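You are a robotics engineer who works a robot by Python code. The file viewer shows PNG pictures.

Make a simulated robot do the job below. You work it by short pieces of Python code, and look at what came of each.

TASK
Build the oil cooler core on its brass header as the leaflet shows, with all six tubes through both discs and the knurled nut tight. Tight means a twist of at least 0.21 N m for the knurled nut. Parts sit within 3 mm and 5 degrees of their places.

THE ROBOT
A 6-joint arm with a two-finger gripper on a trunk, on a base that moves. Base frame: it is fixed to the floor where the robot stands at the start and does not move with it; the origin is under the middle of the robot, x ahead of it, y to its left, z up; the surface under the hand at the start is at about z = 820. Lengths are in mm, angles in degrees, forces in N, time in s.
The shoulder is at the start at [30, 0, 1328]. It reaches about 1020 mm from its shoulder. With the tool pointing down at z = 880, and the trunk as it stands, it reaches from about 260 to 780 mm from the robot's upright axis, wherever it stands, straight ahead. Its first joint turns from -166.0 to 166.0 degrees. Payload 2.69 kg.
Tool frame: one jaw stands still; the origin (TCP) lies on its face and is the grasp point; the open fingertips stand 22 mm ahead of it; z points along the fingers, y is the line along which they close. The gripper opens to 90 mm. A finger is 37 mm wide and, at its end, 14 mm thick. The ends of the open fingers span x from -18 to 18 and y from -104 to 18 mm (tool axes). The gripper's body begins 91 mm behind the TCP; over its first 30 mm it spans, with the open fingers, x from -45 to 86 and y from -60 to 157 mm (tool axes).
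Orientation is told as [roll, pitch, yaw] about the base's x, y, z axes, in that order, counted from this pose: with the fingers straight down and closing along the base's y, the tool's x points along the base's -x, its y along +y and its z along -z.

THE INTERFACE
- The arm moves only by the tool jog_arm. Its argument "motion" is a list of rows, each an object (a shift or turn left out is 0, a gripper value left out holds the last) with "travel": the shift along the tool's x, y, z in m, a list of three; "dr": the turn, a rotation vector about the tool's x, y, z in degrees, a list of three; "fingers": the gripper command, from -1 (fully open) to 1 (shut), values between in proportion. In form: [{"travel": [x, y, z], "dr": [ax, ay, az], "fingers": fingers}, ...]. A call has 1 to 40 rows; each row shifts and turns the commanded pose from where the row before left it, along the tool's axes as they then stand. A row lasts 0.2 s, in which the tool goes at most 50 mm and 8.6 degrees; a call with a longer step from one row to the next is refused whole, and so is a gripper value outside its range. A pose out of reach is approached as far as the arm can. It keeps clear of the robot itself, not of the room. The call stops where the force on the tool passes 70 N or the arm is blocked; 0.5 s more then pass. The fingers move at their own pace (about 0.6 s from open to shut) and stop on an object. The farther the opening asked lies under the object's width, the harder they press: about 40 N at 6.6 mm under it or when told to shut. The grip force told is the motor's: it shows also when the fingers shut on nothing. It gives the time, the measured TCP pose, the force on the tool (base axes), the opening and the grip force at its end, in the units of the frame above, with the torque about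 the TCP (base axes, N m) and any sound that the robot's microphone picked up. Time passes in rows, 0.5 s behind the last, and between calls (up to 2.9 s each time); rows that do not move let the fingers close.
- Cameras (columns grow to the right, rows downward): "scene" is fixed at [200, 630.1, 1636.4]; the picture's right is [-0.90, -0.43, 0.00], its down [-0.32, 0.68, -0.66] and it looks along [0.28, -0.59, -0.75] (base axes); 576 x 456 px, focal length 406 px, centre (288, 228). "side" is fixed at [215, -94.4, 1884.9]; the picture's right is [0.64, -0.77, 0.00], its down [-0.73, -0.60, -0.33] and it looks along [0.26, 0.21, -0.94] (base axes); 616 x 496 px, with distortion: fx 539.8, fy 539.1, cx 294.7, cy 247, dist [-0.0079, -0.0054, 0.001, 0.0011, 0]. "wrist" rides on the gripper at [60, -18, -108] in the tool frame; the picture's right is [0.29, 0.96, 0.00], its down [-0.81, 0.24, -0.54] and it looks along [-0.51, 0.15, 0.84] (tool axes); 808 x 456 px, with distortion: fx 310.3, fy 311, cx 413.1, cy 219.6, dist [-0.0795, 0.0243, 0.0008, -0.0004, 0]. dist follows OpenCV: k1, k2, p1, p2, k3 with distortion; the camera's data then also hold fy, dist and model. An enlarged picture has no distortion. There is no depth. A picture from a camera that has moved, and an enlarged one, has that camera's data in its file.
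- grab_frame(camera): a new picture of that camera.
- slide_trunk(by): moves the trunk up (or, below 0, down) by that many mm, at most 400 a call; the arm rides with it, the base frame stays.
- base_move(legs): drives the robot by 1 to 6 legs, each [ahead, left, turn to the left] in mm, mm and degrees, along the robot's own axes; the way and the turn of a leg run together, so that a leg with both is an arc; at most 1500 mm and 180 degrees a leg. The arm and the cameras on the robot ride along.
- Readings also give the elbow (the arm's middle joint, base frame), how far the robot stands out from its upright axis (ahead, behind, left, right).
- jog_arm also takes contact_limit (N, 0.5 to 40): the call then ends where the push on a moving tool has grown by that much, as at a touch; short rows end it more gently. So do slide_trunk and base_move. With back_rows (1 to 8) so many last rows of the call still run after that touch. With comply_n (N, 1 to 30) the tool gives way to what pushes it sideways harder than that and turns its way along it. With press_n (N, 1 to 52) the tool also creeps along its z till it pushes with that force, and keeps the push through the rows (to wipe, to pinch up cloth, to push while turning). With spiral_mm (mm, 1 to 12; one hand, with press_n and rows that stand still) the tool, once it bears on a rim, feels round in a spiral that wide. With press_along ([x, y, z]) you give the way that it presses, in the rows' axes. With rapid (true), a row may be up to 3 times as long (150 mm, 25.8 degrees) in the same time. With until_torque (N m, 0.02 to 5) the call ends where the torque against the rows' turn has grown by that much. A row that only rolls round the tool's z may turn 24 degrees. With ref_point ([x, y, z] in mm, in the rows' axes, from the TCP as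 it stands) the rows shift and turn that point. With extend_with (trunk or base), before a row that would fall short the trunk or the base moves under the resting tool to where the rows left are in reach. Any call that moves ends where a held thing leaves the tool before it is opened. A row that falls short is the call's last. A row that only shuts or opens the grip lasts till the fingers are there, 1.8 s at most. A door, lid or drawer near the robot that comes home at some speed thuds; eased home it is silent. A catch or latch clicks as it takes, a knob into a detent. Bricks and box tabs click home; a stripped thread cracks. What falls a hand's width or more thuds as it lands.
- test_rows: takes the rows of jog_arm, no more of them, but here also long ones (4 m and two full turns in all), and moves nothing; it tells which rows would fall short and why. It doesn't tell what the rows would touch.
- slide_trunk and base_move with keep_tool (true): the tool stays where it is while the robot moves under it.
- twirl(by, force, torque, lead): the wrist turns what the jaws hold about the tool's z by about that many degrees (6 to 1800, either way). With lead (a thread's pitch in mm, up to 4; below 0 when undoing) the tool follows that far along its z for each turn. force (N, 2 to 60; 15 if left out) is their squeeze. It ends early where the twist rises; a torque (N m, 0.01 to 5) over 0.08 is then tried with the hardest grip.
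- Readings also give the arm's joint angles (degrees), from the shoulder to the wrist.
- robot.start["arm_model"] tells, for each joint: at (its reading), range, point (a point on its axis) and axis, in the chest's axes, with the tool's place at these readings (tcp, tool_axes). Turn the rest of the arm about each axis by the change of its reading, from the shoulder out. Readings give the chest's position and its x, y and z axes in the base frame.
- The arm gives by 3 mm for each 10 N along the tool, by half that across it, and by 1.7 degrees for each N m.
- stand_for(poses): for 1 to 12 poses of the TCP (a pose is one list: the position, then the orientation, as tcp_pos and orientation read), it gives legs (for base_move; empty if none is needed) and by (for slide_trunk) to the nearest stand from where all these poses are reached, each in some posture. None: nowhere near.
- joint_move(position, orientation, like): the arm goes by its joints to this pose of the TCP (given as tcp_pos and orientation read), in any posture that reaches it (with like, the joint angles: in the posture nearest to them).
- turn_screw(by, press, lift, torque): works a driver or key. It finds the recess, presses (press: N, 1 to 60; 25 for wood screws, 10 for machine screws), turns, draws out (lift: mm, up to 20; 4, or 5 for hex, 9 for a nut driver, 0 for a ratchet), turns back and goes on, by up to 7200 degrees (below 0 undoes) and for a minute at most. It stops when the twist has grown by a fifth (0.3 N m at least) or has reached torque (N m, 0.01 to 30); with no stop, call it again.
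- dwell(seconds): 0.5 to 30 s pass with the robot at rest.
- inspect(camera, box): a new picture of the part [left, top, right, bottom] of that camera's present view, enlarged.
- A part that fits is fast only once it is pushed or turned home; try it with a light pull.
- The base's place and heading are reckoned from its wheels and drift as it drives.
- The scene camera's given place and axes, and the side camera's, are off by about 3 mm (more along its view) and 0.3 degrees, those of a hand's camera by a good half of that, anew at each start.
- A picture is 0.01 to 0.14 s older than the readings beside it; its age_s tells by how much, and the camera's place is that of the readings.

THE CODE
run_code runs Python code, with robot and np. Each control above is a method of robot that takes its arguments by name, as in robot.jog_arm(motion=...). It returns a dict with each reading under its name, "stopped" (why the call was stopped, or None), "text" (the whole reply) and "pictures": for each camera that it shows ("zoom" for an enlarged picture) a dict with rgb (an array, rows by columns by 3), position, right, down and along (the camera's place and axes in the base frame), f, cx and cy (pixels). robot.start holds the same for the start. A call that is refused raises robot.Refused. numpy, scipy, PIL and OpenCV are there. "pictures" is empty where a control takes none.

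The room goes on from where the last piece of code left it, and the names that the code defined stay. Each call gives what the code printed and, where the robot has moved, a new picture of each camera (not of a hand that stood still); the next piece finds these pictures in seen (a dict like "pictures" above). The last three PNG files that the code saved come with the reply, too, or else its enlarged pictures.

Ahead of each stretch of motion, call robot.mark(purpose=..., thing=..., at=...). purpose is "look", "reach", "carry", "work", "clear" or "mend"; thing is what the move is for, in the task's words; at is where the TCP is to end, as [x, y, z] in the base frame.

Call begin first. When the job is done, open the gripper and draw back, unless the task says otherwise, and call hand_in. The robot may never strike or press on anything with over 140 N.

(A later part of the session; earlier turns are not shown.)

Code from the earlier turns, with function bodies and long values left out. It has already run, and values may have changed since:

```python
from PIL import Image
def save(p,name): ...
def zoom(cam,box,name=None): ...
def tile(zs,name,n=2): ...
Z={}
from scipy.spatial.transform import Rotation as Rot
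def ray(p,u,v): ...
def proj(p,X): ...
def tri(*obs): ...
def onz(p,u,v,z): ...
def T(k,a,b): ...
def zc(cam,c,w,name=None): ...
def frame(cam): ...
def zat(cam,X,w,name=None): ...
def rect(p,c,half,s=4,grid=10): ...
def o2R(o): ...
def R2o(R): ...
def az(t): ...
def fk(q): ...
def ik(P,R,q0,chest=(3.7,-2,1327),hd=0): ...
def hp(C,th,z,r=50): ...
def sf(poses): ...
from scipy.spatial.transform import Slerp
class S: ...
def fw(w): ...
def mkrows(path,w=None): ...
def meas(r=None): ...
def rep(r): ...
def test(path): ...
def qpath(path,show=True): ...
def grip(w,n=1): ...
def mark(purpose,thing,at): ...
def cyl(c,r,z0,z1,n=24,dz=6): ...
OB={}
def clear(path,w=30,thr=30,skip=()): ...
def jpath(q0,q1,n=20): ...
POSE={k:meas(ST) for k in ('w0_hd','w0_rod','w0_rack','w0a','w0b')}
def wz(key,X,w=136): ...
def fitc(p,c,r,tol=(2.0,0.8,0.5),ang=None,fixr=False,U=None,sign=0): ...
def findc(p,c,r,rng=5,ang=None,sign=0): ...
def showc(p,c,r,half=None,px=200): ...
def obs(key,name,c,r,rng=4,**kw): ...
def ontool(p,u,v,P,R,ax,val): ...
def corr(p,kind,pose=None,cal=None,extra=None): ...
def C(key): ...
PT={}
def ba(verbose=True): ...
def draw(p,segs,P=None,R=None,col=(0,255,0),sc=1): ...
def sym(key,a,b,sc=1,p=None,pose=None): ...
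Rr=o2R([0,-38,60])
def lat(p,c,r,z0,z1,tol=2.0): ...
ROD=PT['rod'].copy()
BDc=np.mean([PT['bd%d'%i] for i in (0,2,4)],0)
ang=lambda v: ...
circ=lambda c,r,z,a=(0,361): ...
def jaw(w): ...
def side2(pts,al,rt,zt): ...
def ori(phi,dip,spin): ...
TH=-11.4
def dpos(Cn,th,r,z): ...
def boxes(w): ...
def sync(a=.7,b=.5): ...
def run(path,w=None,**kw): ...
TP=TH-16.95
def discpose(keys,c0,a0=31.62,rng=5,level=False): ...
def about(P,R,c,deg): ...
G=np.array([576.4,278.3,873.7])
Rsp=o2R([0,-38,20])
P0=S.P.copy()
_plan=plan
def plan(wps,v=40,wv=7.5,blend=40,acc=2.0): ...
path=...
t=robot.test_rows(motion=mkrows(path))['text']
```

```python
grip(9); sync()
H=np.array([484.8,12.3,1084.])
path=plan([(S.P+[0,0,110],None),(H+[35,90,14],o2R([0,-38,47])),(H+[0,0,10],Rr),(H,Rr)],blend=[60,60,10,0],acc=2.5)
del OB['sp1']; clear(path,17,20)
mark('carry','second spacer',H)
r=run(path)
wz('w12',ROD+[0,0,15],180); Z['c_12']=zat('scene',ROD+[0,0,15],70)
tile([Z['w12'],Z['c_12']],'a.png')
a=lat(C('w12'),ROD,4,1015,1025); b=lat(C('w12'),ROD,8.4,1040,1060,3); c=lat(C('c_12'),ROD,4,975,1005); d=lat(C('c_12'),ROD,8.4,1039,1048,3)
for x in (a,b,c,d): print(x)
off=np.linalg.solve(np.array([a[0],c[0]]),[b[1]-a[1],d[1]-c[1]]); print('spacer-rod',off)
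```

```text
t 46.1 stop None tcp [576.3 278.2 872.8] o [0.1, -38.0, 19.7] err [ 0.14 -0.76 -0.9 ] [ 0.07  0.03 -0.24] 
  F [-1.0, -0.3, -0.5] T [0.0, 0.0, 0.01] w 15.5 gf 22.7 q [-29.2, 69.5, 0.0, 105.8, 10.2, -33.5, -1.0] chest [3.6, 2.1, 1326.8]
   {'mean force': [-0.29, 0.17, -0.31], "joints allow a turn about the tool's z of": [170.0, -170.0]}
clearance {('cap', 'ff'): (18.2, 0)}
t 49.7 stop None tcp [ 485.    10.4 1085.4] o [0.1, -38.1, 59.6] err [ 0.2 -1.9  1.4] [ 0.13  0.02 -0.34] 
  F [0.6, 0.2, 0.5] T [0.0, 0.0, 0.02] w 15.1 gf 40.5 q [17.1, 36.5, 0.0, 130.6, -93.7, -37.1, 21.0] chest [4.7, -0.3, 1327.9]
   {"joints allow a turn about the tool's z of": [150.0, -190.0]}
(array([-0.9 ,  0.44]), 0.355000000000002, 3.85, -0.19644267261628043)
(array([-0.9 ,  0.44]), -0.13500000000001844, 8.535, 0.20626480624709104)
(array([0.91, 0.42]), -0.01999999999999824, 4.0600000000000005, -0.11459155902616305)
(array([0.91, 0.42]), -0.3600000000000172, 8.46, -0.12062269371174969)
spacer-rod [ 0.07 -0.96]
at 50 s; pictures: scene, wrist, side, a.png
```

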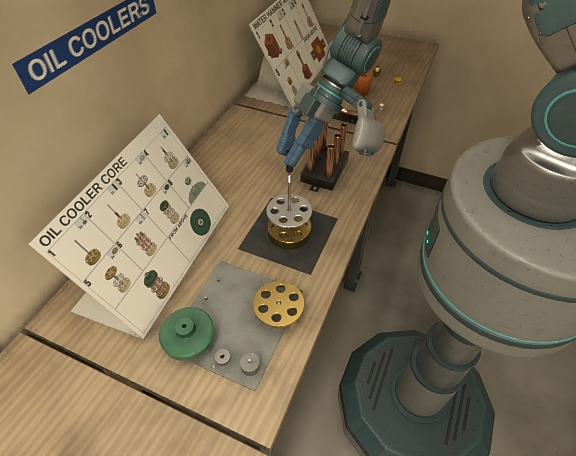

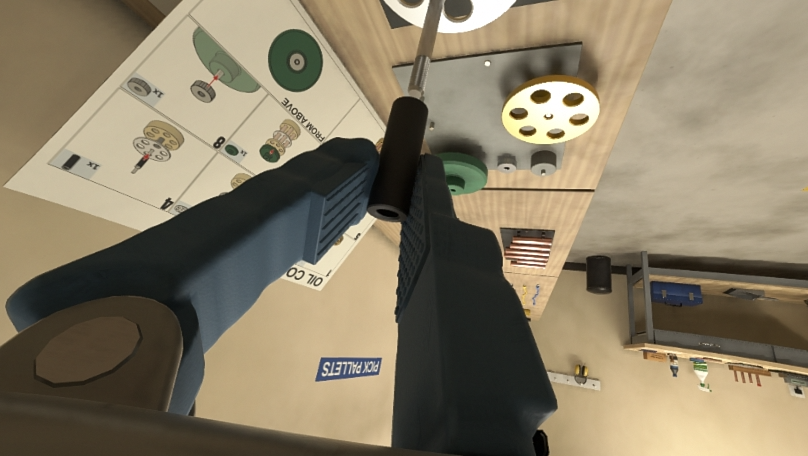

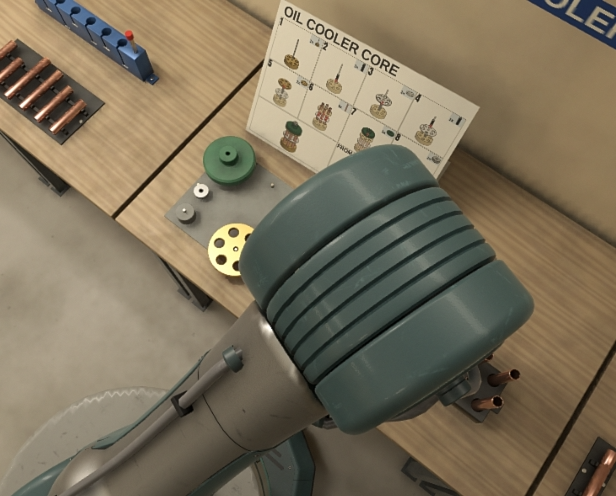

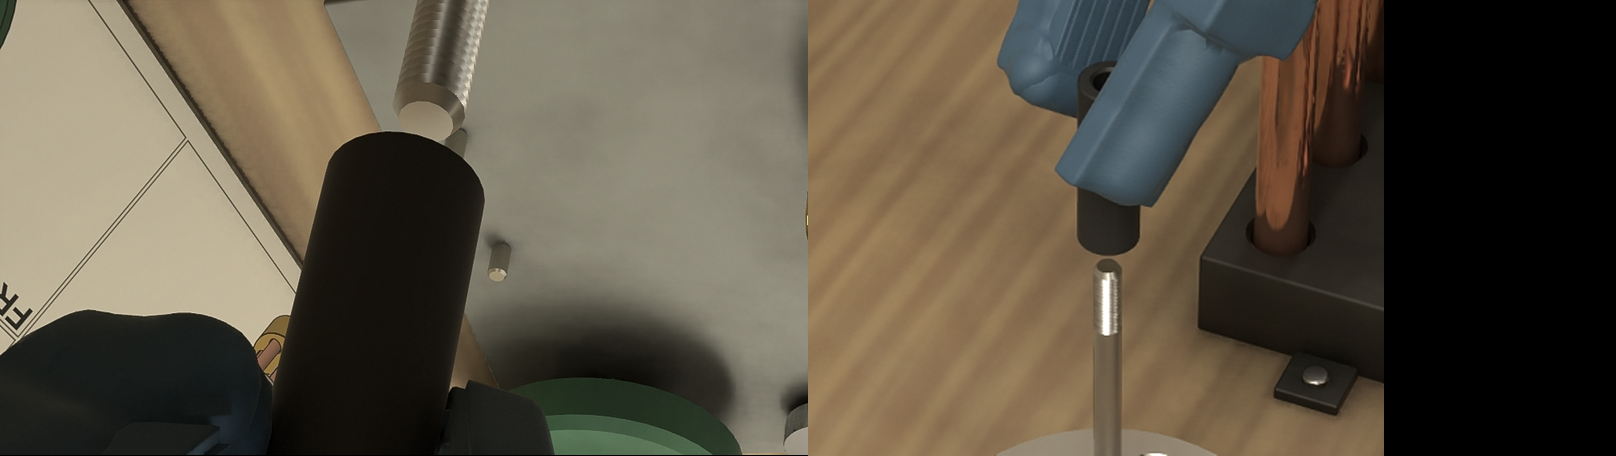

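```python
NUT=np.array([471.5,376,843.])
wz('w12_nut',NUT); Z['c_nut']=zat('scene',NUT,70); Z['s_nut']=zat('side',NUT,70)
H1=S.P+[0.1,0.8,-6]; H2=np.r_[H1[:2],956.0]
path=plan([(H1,None),(H2,None)],v=10,blend=3,acc=1)
mark('carry','second spacer',H2)
r=run(path,contact_limit=7)
wz('w13',[*ROD[:2],935],330); Z['c_13']=zat('scene',[*ROD[:2],950],110)
tile([Z['w13'],Z['c_13']],'a.png')
```

```text
t 55.6 stop stopped in row 14: the force on the tool changed by as much as was asked; the commanded pose now lies on the row's line, as far along as the tool got tcp [484.5  10.3 959.3] o [0.1, -38.1, 59.9] err [-0.4 -2.8  3.3] [ 0.13  0.02 -0.04] 
  F [0.8, -0.4, 1.0] T [-0.03, -0.03, 0.01] w 15.1 gf 39.9 q [17.1, 55.9, 0.0, 124.6, -76.2, -38.4, -0.9] chest [5.1, -0.5, 1327.9]
   {"joints allow a turn about the tool's z of": [170.0, -170.0], 'stopped in row 14': "the force on the tool changed by as much as was asked; the commanded pose now lies on the row's line, as far along as the tool got"}
at 56 s; pictures: scene, wrist, side, a.png
```

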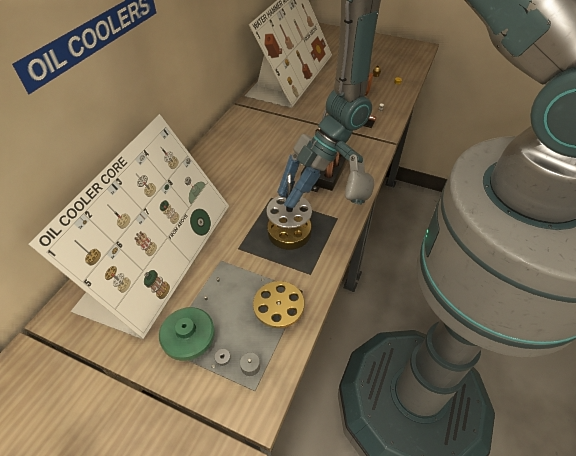

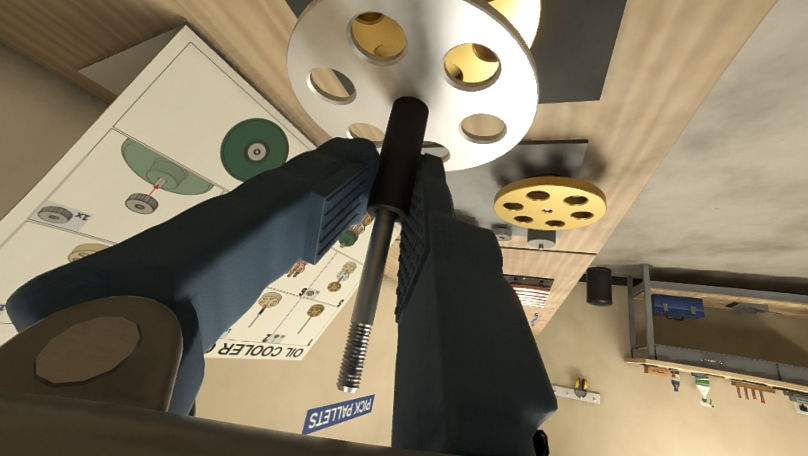

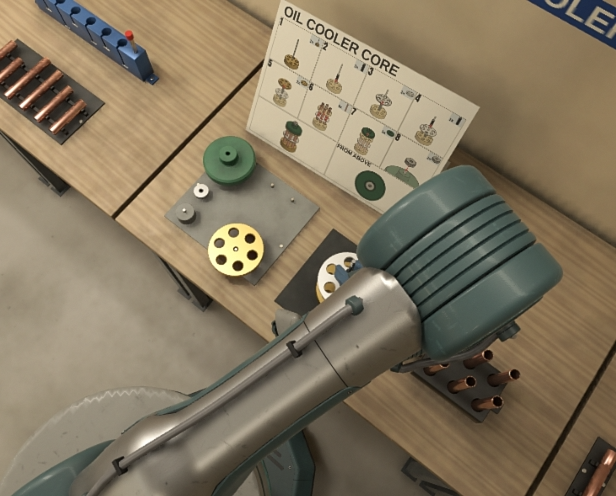

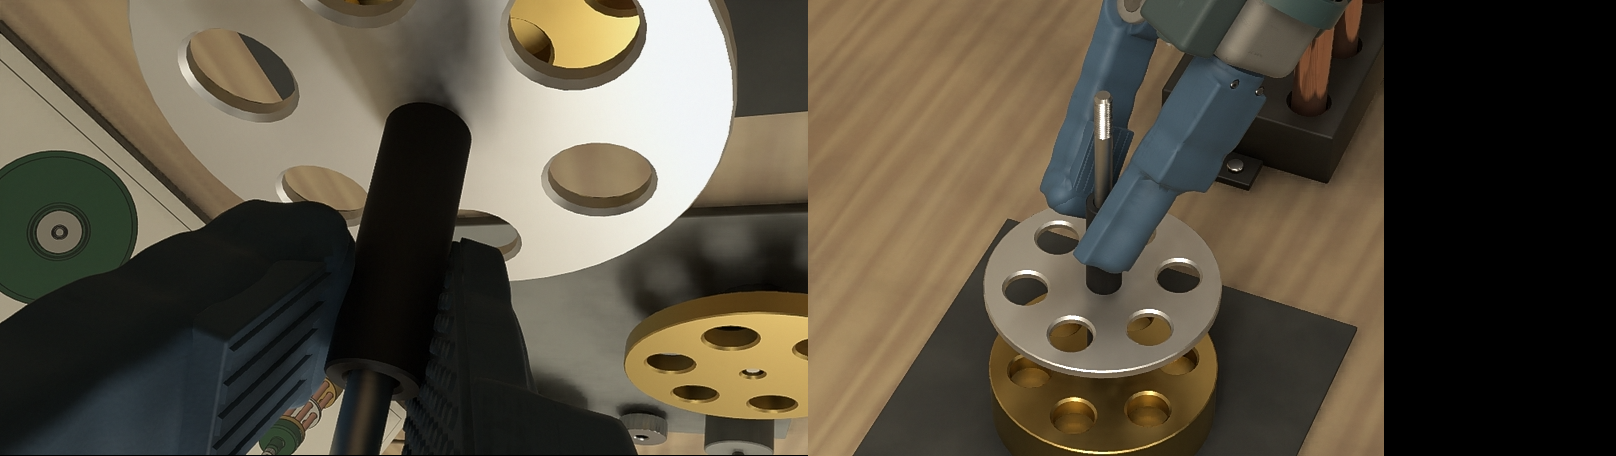

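```python
discpose(['c_13'],[*ROD[:2],911.7],level=True)
OB['spB']=cyl(ROD,8.5,911,964,10)
Rd=ori(TH,10,90)
PRE=dpos(BDc,TH,86,872.5)
def p_bd():
    W1=S.P-az(60)*48+S.R[:,1]*5+[0,0,8]
    return plan([(W1,None),([420,15,962],ori(32,58,12)),([425,130,955],ori(-5,50,45)),(PRE+[-4,-14,45],ori(TH-3,18,84)),(PRE,Rd)],blend=[12,30,60,25,0],acc=3,wv=8)
path=p_bd(); clear(path[:8],28,25);clear(path[8:],19,25); test(path); qpath(path)
```

```text
[('c_13', 0), ('c_13', 1), ('c_13', 2), ('c_13', 3), ('c_13', 5), ('c_13', 6)] 
 centre [493.2    7.83 913.02] off [0.38 0.18] tilt [ 0. -0.] angle 31.46 res 3.64
clearance {('rod', 'ff'): (6.8, 0), ('rod', 'mf'): (12.2, 1), ('rod', 'mf1'): (14.3, 0), ('rod', 'ff2'): (7.0, 0), ('rod', 'mf2'): (12.5, 0), ('spA', 'ff'): (25.0, 0), ('sdA', 'mf'): (16.1, 7), ('spB', 'ff'): (1.8, 0), ('spB', 'mf'): (7.3, 1), ('spB', 'mf1'): (9.3, 0), ('spB', 'ff2'): (22.0, 0), ('sdA', 'ff'): (24.3, 4)}
clearance {('sdA', 'mf'): (17.1, 0), ('bd', 'mf'): (9.5, 15), ('table', 'mf1'): (0.0, 16), ('table', 'mf'): (3.8, 16), ('table', 'mf2'): (15.3, 16), ('bd', 'ff'): (8.6, 16)}
25 rows; max 22.877414795930026 7.942131188159235
every row is in reach
[481.07   7.81 960.38] [ 17.85  56.19   0.   124.39 -77.39 -38.16  -0.59] 0.0
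[469.57  -8.04 963.63] [ 20.6   55.62   0.   125.52 -79.42 -38.23  -1.5 ] 0.0
[453.47 -20.81 966.56] [ 22.88  54.8    0.   128.5  -76.17 -38.24  -3.56] 0.0
[445.33 -13.37 965.67] [ 21.23  54.45   0.   132.19 -65.05 -38.91  -5.79] 0.0
[437.86  -5.01 964.59] [ 18.86  54.28   0.   135.52 -54.14 -40.33  -6.89] 0.0
[431.19   3.99 963.52] [ 15.97  54.35   0.   138.41 -44.09 -42.56  -6.35] 0.0
[426.07  14.15 962.5 ] [ 12.58  54.74   0.   140.77 -35.19 -45.58  -3.85] 0.0
[422.71  25.5  961.53] [  8.72  55.41   0.   142.61 -27.39 -49.15   0.49] 0.0
[421.27  38.03 960.62] [  4.44  56.34   0.   143.91 -20.45 -53.06   6.39] 0.0
[421.59  51.54 959.78] [ -0.24  57.44   0.   144.7  -14.02 -57.03  13.49] 0.0
[422.18  65.18 958.95] [ -5.39  58.41   0.   145.07  -7.44 -60.16  21.42] 0.0
[422.65  78.86 958.07] [-10.87  59.15   0.   145.02  -0.64 -62.13  29.86] 0.0
[421.99  92.86 956.83] [-16.46  59.97   0.   144.67   6.14 -63.6   38.6 ] 0.0
[419.79 107.24 955.07] [-22.14  60.99   0.   144.08  12.88 -64.9   47.53] 0.0
[415.73 121.97 952.7 ] [-27.96  62.35   0.   143.28  19.65 -66.26  56.62] 0.0
[409.43 136.97 949.62] [-34.02  64.15   0.   142.24  26.57 -67.89  65.88] 0.0
[400.55 152.05 945.72] [-40.48  66.53   0.   140.88  33.83 -69.88  75.26] 0.0
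[388.87 166.89 940.97] [-47.44  69.55   0.   139.07  41.68 -72.12  84.54] 0.0
[375.03 181.26 935.57] [-54.76  72.94   0.   136.53  50.32 -73.92  93.13] 0.0
[361.05 195.6  930.14] [-61.78  75.88   0.   133.07  59.66 -74.22 100.  ] 0.0
[347.07 209.94 924.7 ] [-68.06  78.39   0.   128.82  69.27 -73.82 104.87] 0.0
[334.6  224.31 915.78] [-73.13  81.41   0.   123.46  78.19 -74.3  108.28] 0.0
[330.45 235.53 896.28] [-75.65  86.39   0.   117.08  82.78 -77.37 111.06] 0.0
[332.02 241.09 878.45] [-76.17  90.58   0.   112.36  83.65 -80.47 112.58] 0.0
[332.55 242.94 872.5 ] [-76.31  91.97   0.   110.7   83.93 -81.51 113.  ] 0.0
at 56 s; pictures: scene, wrist, side
```

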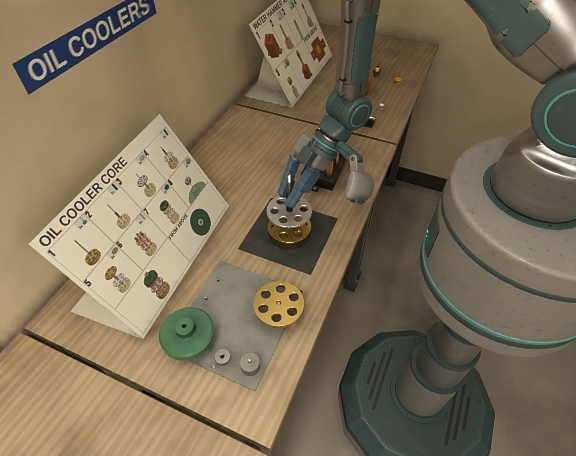

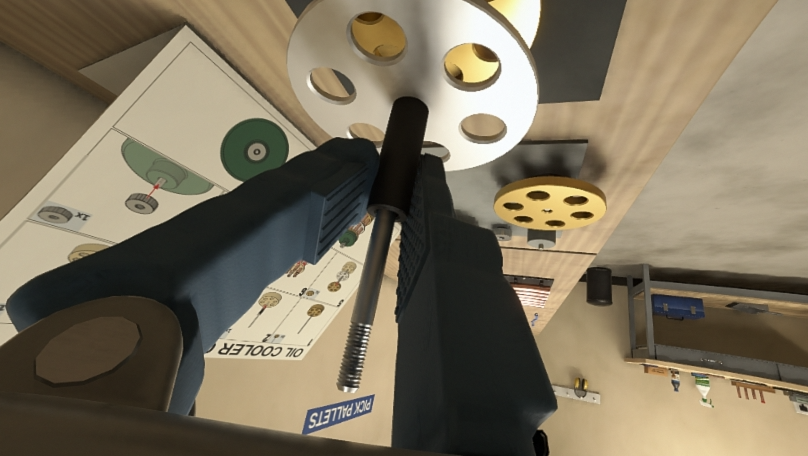

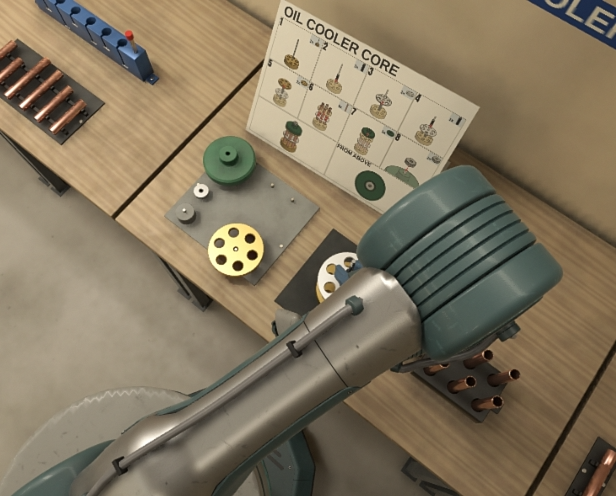

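```python
mark('clear','second spacer',S.P-az(60)*48)
grip(28); sync()
PRE=dpos(BDc,TH,86,873.5)
path=p_bd(); t=robot.test_rows(motion=mkrows(path))['text']; print(t); assert t.startswith('every')
mark('reach','brass disc',PRE)
r=run(path,lambda i,n:28 if i<6 else 19)
Z['w14']=zc('wrist',(380,140),300); POSE['w14']=meas()
Image.fromarray(draw(C('w14'),[circ(BDc,56,861.2),circ(BDc,56,851.2),circ(BDc,20.5,826.3)],sc=1.5)).save('a.png')
```

```text
t 56.4 stop None tcp [484.2  10.  959.1] o [0.2, -38.1, 59.8] err [-0.7 -3.1 -0.2] [ 0.17  0.09 -0.08] 
  F [-0.5, -0.5, -0.4] T [0.02, 0.01, 0.03] w 28.4 gf 0.0 q [17.2, 55.9, 0.0, 124.6, -76.3, -38.4, -0.8] chest [5.1, -0.5, 1327.9]
   {'mean force': [0.13, 0.27, 0.78], "joints allow a turn about the tool's z of": [170.0, -170.0]}
every row is in reach
t 62.6 stop None tcp [332.1 243.8 873.8] o [79.9, -0.1, -101.3] err [-0.45  0.86  0.3 ] [-0.08  0.12  0.1 ] 
  F [-0.7, 0.2, -0.3] T [0.0, -0.01, 0.0] w 19.4 gf 0.1 q [-75.9, 91.6, 0.0, 111.0, 83.6, -81.8, 112.8] chest [1.1, 2.9, 1327.6]
   {"joints allow a turn about the tool's z of": [60.0, -280.0]}
at 63 s; pictures: scene, wrist, side, a.png
```

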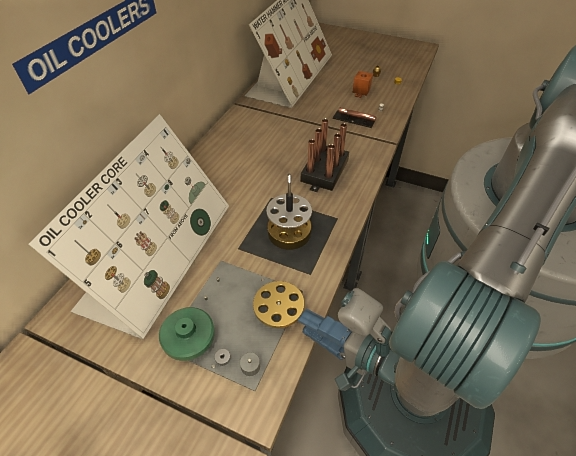

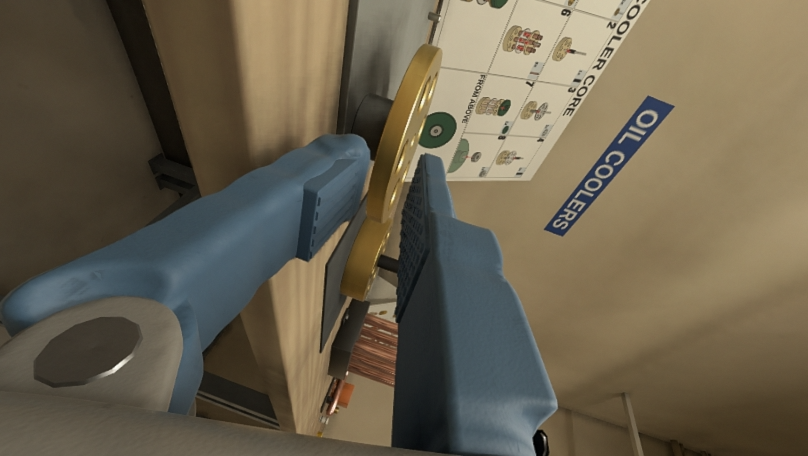

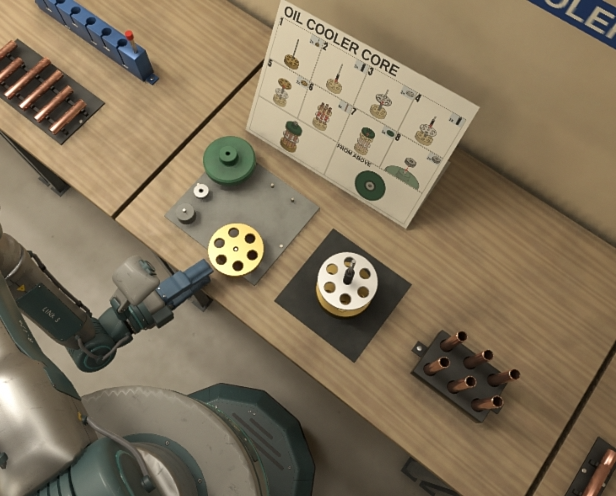

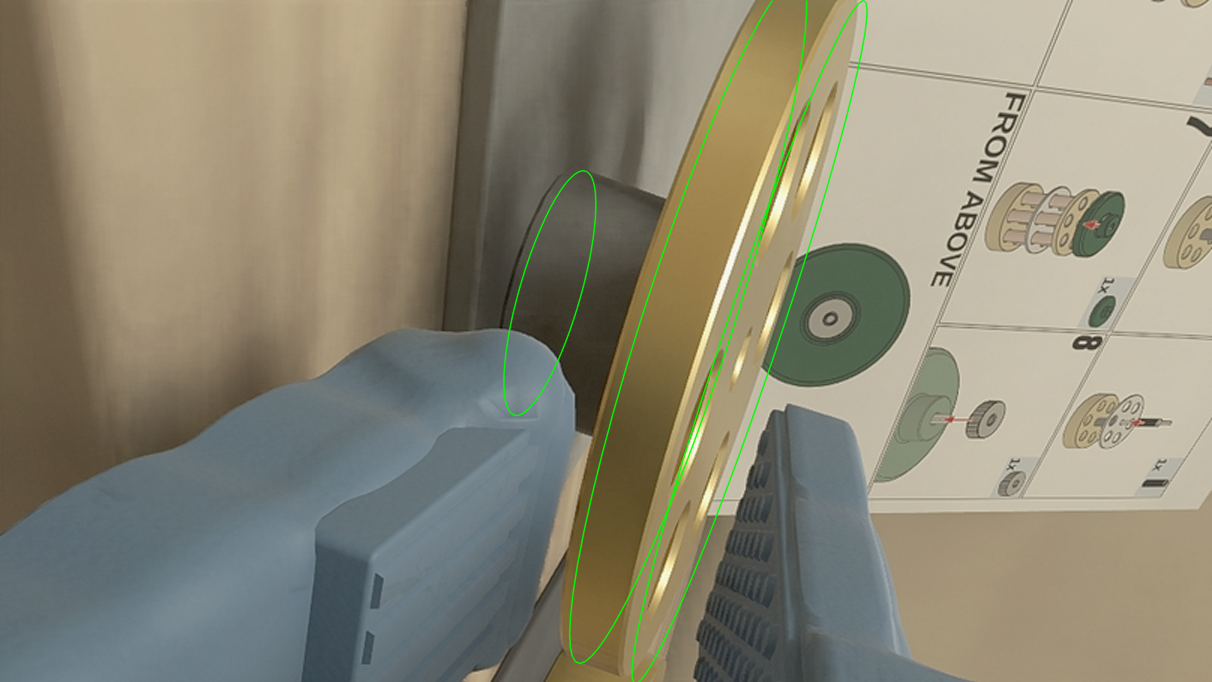

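```python
Z['s_14']=zat('side',[*ROD[:2],935],96); Z['c_14']=zat('scene',[*ROD[:2],940],100)
discpose(['s_14','c_14'],[*ROD[:2],911.7])
print('spacer top',tri(*[(C(k),*proj(C(k),fitc(C(k),[*ROD[:2],964],8.4,(1.2,.6),ang=a,fixr=True)[0])[0]) for k,a in (('s_14',(-80,120)),('c_14',(200,390)))]))
print('rod',fitc(C('s_14'),ROD,3.0,(.6,.4)))
sync(.4,.4)
G=dpos(BDc,TH,48.5,870.0)
path=plan([(dpos(BDc,TH,78,870.0),Rd),(G,Rd)],v=7,blend=3,acc=1)
mark('reach','brass disc',G)
r=run(path,contact_limit=4)
if not r['stopped']: r=grip(0,2)
Z['w15']=zc('wrist',(380,150),400); POSE['w15']=meas(); save(Z['w15'],'a.png')
Z['c_15']=zat('scene',BDc,92); Z['s_15']=zat('side',BDc,96); tile([Z['c_15'],Z['s_15']],'b.png')
```

```text
[('s_14', 0), ('s_14', 1), ('s_14', 2), ('s_14', 3), ('s_14', 4), ('s_14', 5), ('s_14', 6), ('c_14', 0), ('c_14', 1), ('c_14', 2), ('c_14', 3), ('c_14', 4), ('c_14', 5), ('c_14', 6)] 
 centre [493.46   7.34 912.37] off [ 0.64 -0.3 ] tilt [0.05 0.  ] angle 31.47 res 2.9
spacer top (array([492.64,   7.46, 965.05]), [0.02, 0.02])
rod (array([ 493.01,    7.64, 1029.02]), np.float64(3.2047550666515057), 0.8444444444444444)
t 64.7 stop None tcp [368.8 237.3 870. ] o [79.9, -0.1, -101.3] err [-0.51  1.77  0.  ] [-0.08  0.12  0.1 ] 
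  F [0.6, 0.1, 0.1] T [-0.03, 0.04, 0.01] w 19.4 gf 0.1 q [-68.9, 91.9, 0.0, 110.0, 77.3, -84.3, 111.7] chest [3.8, 2.9, 1327.6]
   {"joints allow a turn about the tool's z of": [60.0, -280.0]}
t 65.5 stop None tcp [369.7 235.7 871.4] o [80.5, 0.3, -101.4] err [0.39 0.17 1.4 ] [ 0.2  -0.55 -0.  ] 
  F [0.9, -1.1, 2.4] T [-0.09, -0.33, -0.06] w 9.6 gf 40.1 q [-68.9, 92.1, 0.0, 109.8, 77.6, -84.9, 112.1] chest [3.3, 2.7, 1327.6]
   {'mean force': [0.68, -0.48, 1.66], "joints allow a turn about the tool's z of": [60.0, -280.0]}
at 65 s; pictures: scene, wrist, side, a.png, b.png
```

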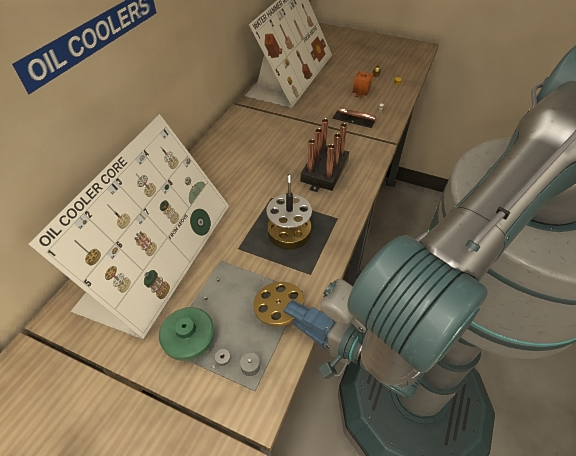

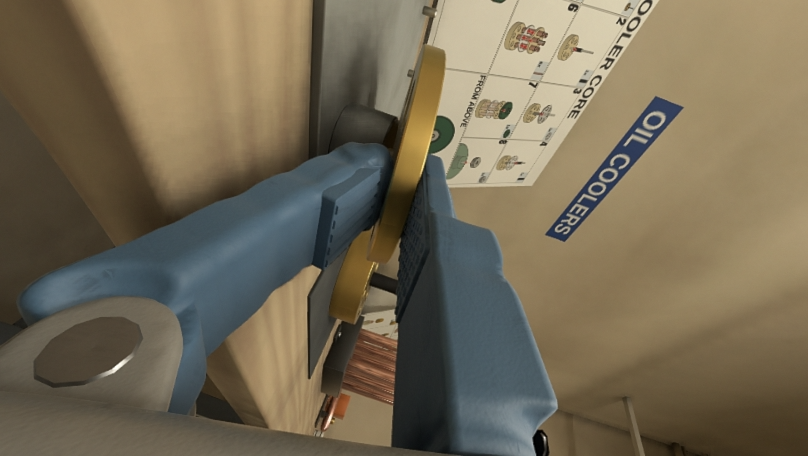

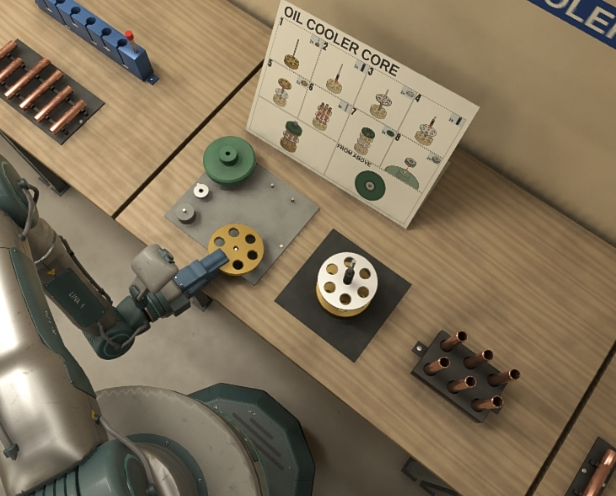

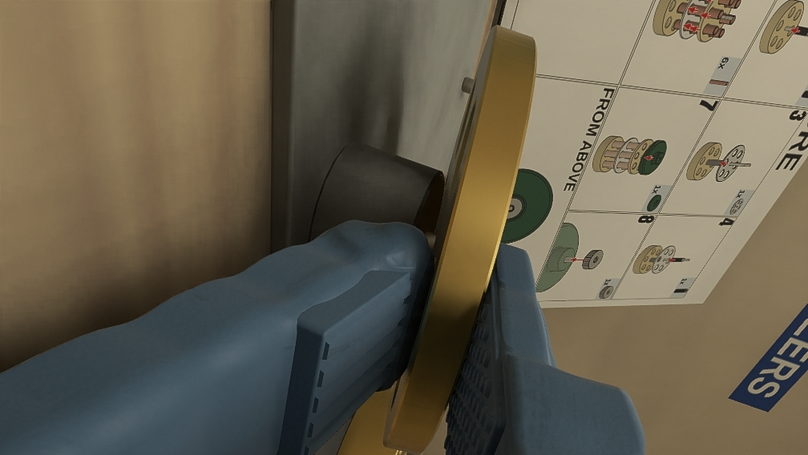

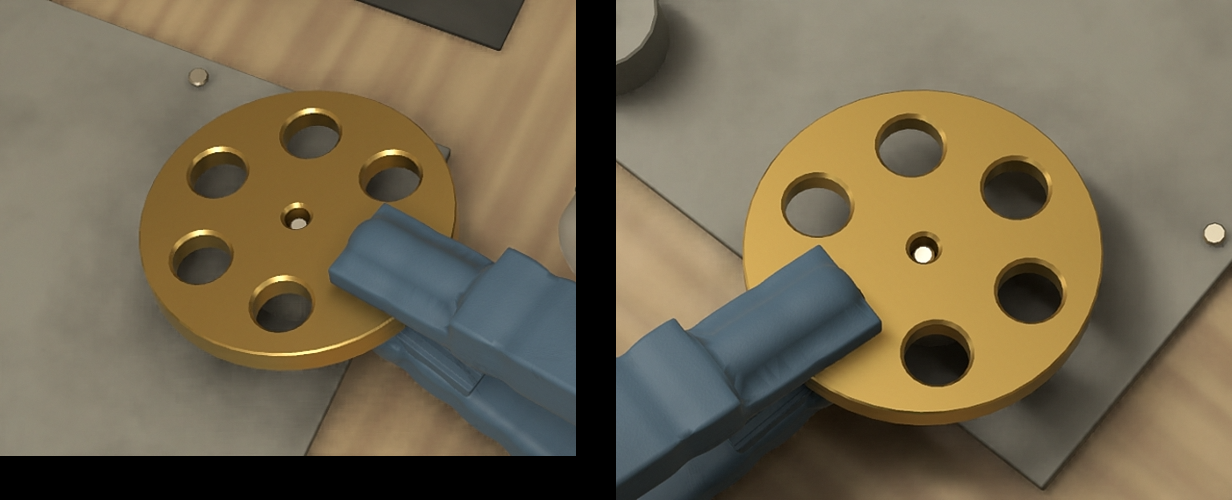

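```python
H=dpos(ROD,TP,48.4,1047.5)+[0,-.5,0]
Rp=ori(TP-.1,-0.5,90)
P0=S.P.copy()
lift=[(P0+[0,0,4],ori(TH,8,90)),(P0+[0,0,11],ori(TH,4.5,90)),(P0+[0,0,24],ori(TH,1.5,90))]
sP,sR=S.P,S.R; S.P,S.R=lift[-1]
rest=plan([(P0+[2,-8,95],ori(TH-3,0,90)),(H+[-28,92,12],ori(TP+4,0,90)),(H+[0,0,9],Rp),(H,Rp)],blend=[30,35,8,0],acc=2,v=30)
S.P,S.R=sP,sR; path=lift+rest[1:]
del OB['bd']; clear(path[2:],10,30)
print('disc to rod tip',[(round(np.linalg.norm((p+r[:,2]*48.4-ROD)[:2])-60),round(p[2]-10-ROD[2])) for p,r in path])
t=robot.test_rows(motion=mkrows(path+[(H-[0,0,74],Rp),(H-[0,0,68]-az(TP)*45,Rp)]))['text']; print(t); assert t.startswith('every')
mark('carry','brass disc',H)
r=run(path); P,R=meas()
Z['w16']=zc('wrist',(400,150),420); POSE['w16']=meas(); Z['c_16']=zat('scene',ROD+[0,0,16],92); Z['s_16']=zat('side',ROD+[0,0,16],96)
save(Z['w16'],'a.png'); tile([Z['c_16'],Z['s_16']],'b.png')
D=discpose(['c_16','s_16'],[*ROD[:2],P[2]+.5],rng=4)
```

```text
clearance {('table', 'mf1'): (27.7, 0), ('table', 'mf2'): (9.5, 0), ('table', 'body'): (12.0, 0), ('rod', 'mf'): (21.4, 12), ('rod', 'ff'): (28.7, 12)}
disc to rod tip [(171, -165), (171, -158), (171, -145), (167, -116), (161, -88), (145, -63), (122, -44), (98, -26), (75, -8), (50, 9), (22, 18), (-8, 19), (-38, 18), (-60, 16), (-59, 8)]
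every row is in reach
t 68.8 stop None tcp [ 450.6   30.  1048.6] o [90.1, 0.3, -118.4] err [ 0.38 -0.13  1.1 ] [0.45 0.21 0.05] 
  F [-0.3, 0.5, -6.3] T [0.17, 0.33, 0.01] w 9.6 gf 39.9 q [-34.3, 75.3, 0.0, 134.3, 66.0, -103.3, 117.2] chest [3.7, 2.1, 1327.7]
   {"joints allow a turn about the tool's z of": [50.0, -280.0]}
[('c_16', 0), ('c_16', 1), ('c_16', 4), ('c_16', 5), ('c_16', 6), ('s_16', 0), ('s_16', 1), ('s_16', 3), ('s_16', 4), ('s_16', 5), ('s_16', 6)] 
 centre [ 493.83    5.34 1048.77] off [ 1.01 -2.3 ] tilt [ 0.3  -0.19] angle 31.42 res 0.3
at 69 s; pictures: scene, wrist, side, a.png, b.png
```

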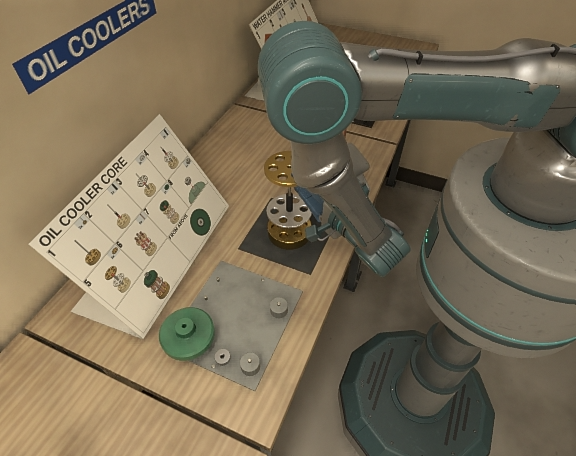

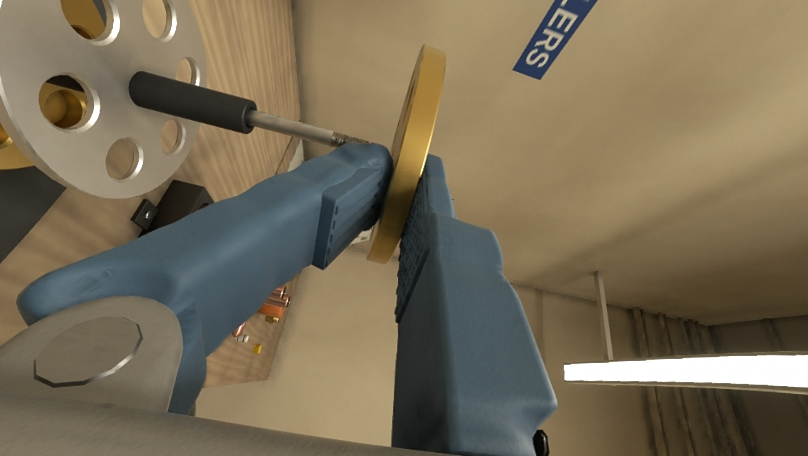

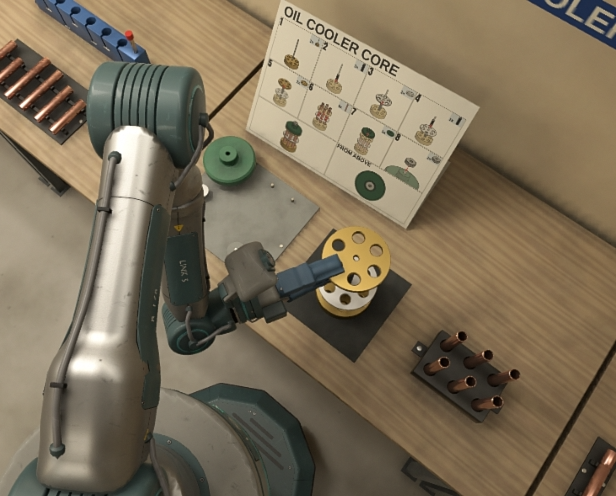

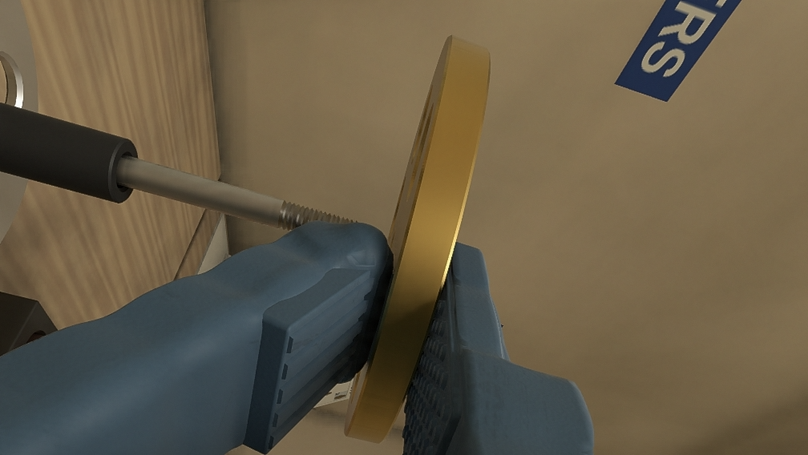

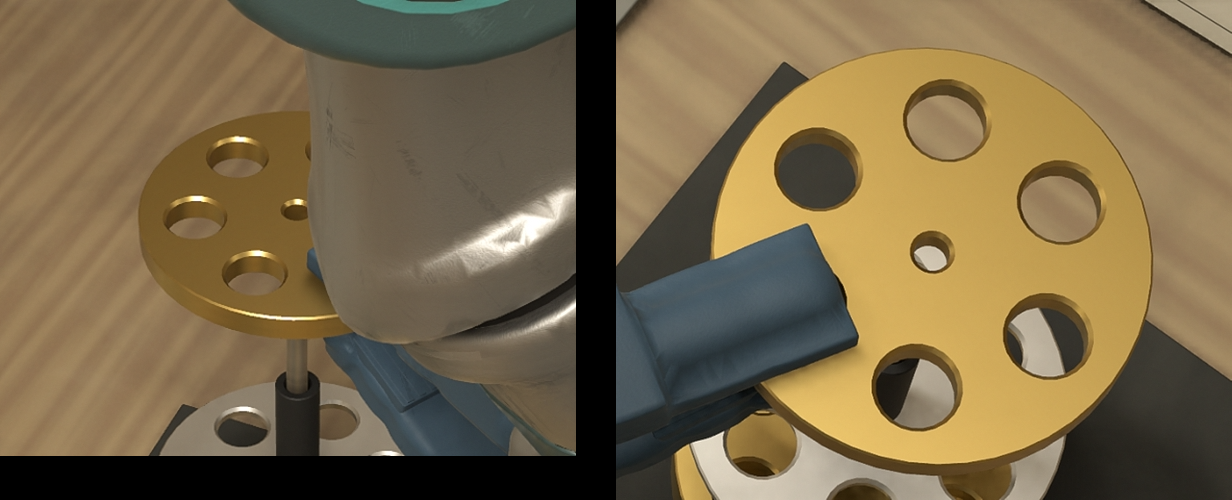

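```python
P1=S.P+[-1.2,3.1,-7]
r=run(plan([(P1,None)],v=4,acc=0)); P,R=meas()
Z['c_16']=zat('scene',ROD+[0,0,12],92); Z['s_16']=zat('side',ROD+[0,0,12],96)
D=discpose(['c_16','s_16'],[*ROD[:2],P[2]+.3],rng=3); tile([Z['c_16'],Z['s_16']],'b.png')
```

```text
t 69.7 stop None tcp [ 450.7   32.6 1039.5] o [90.1, 0.3, -118.4] err [ 1.68 -0.63 -1.  ] [0.45 0.21 0.05] 
  F [0.3, 0.8, -5.5] T [0.1, 0.28, -0.03] w 9.6 gf 39.8 q [-35.0, 76.3, 0.0, 133.3, 66.7, -102.9, 117.4] chest [3.7, 1.9, 1327.7]
   {"joints allow a turn about the tool's z of": [50.0, -280.0]}
[('c_16', 0), ('c_16', 1), ('c_16', 5), ('c_16', 6), ('s_16', 0), ('s_16', 1), ('s_16', 3), ('s_16', 4), ('s_16', 5), ('s_16', 6)] 
 centre [ 493.3     8.98 1041.19] off [0.48 1.33] tilt [ 0.13 -0.09] angle 31.38 res 0.05
at 70 s; pictures: scene, wrist, side, b.png
```

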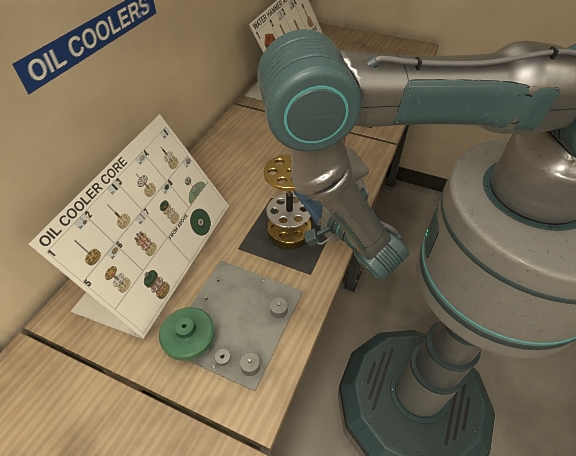

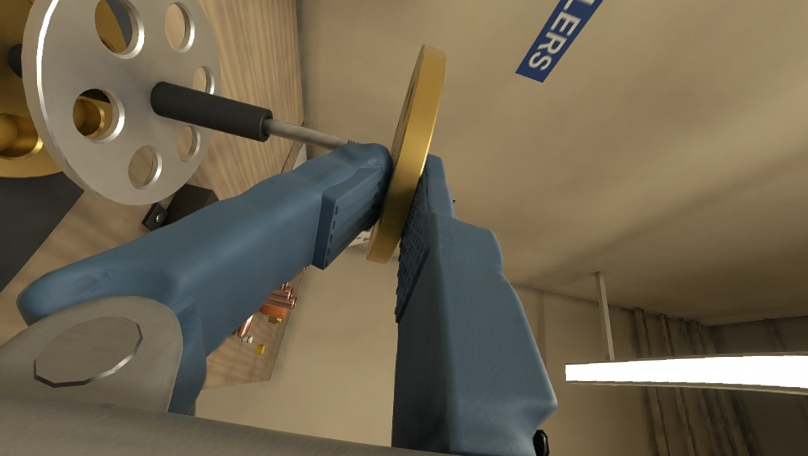

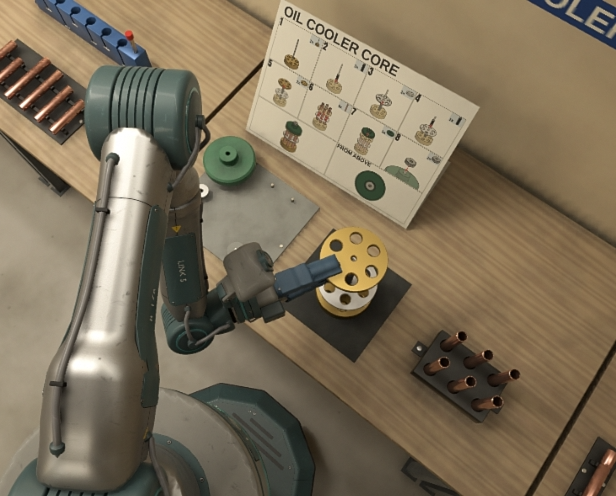

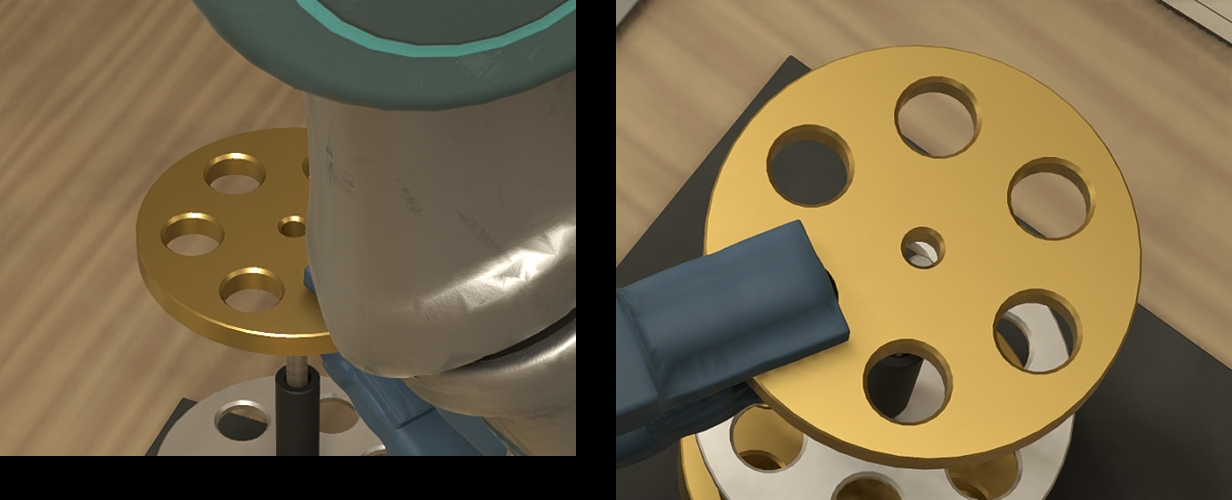

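```python
P1=S.P+[-.5,-1.0,-2]; P2=np.r_[P1[:2],972.8]
mark('carry','brass disc',P2)
path=[(P1,S.R)]+[(P1+(P2-P1)*u,S.R) for u in np.linspace(0,1,10)[1:]]
r=run(path,contact_limit=9); P,R=meas()
Z['c_17']=zat('scene',[*ROD[:2],P[2]],92); Z['s_17']=zat('side',[*ROD[:2],P[2]],96); Z['w17']=zc('wrist',(400,150),420); POSE['w17']=meas()
D=discpose(['c_17','s_17'],[*ROD[:2],P[2]+1],rng=3); tile([Z['c_17'],Z['s_17']],'b.png'); save(Z['w17'],'a.png')
```

```text
t 72.9 stop None tcp [448.   31.2 973.1] o [90.6, 0.3, -118.6] err [-0.52 -1.03  0.3 ] [ 0.22 -0.23 -0.15] 
  F [5.5, -2.9, -1.9] T [-0.02, 0.08, -0.01] w 9.6 gf 40.0 q [-35.2, 86.1, 0.0, 124.1, 67.3, -103.5, 118.1] chest [4.8, 1.4, 1327.7]
   {"joints allow a turn about the tool's z of": [50.0, -290.0]}
[('c_17', 0), ('c_17', 1), ('c_17', 3), ('s_17', 0), ('s_17', 1), ('s_17', 2), ('s_17', 3), ('s_17', 4), ('s_17', 5), ('s_17', 6)] 
 centre [492.26   8.1  974.89] off [-0.56  0.46] tilt [ 0.74 -1.14] angle 31.25 res 1.46
at 73 s; pictures: scene, wrist, side, b.png, a.png
```

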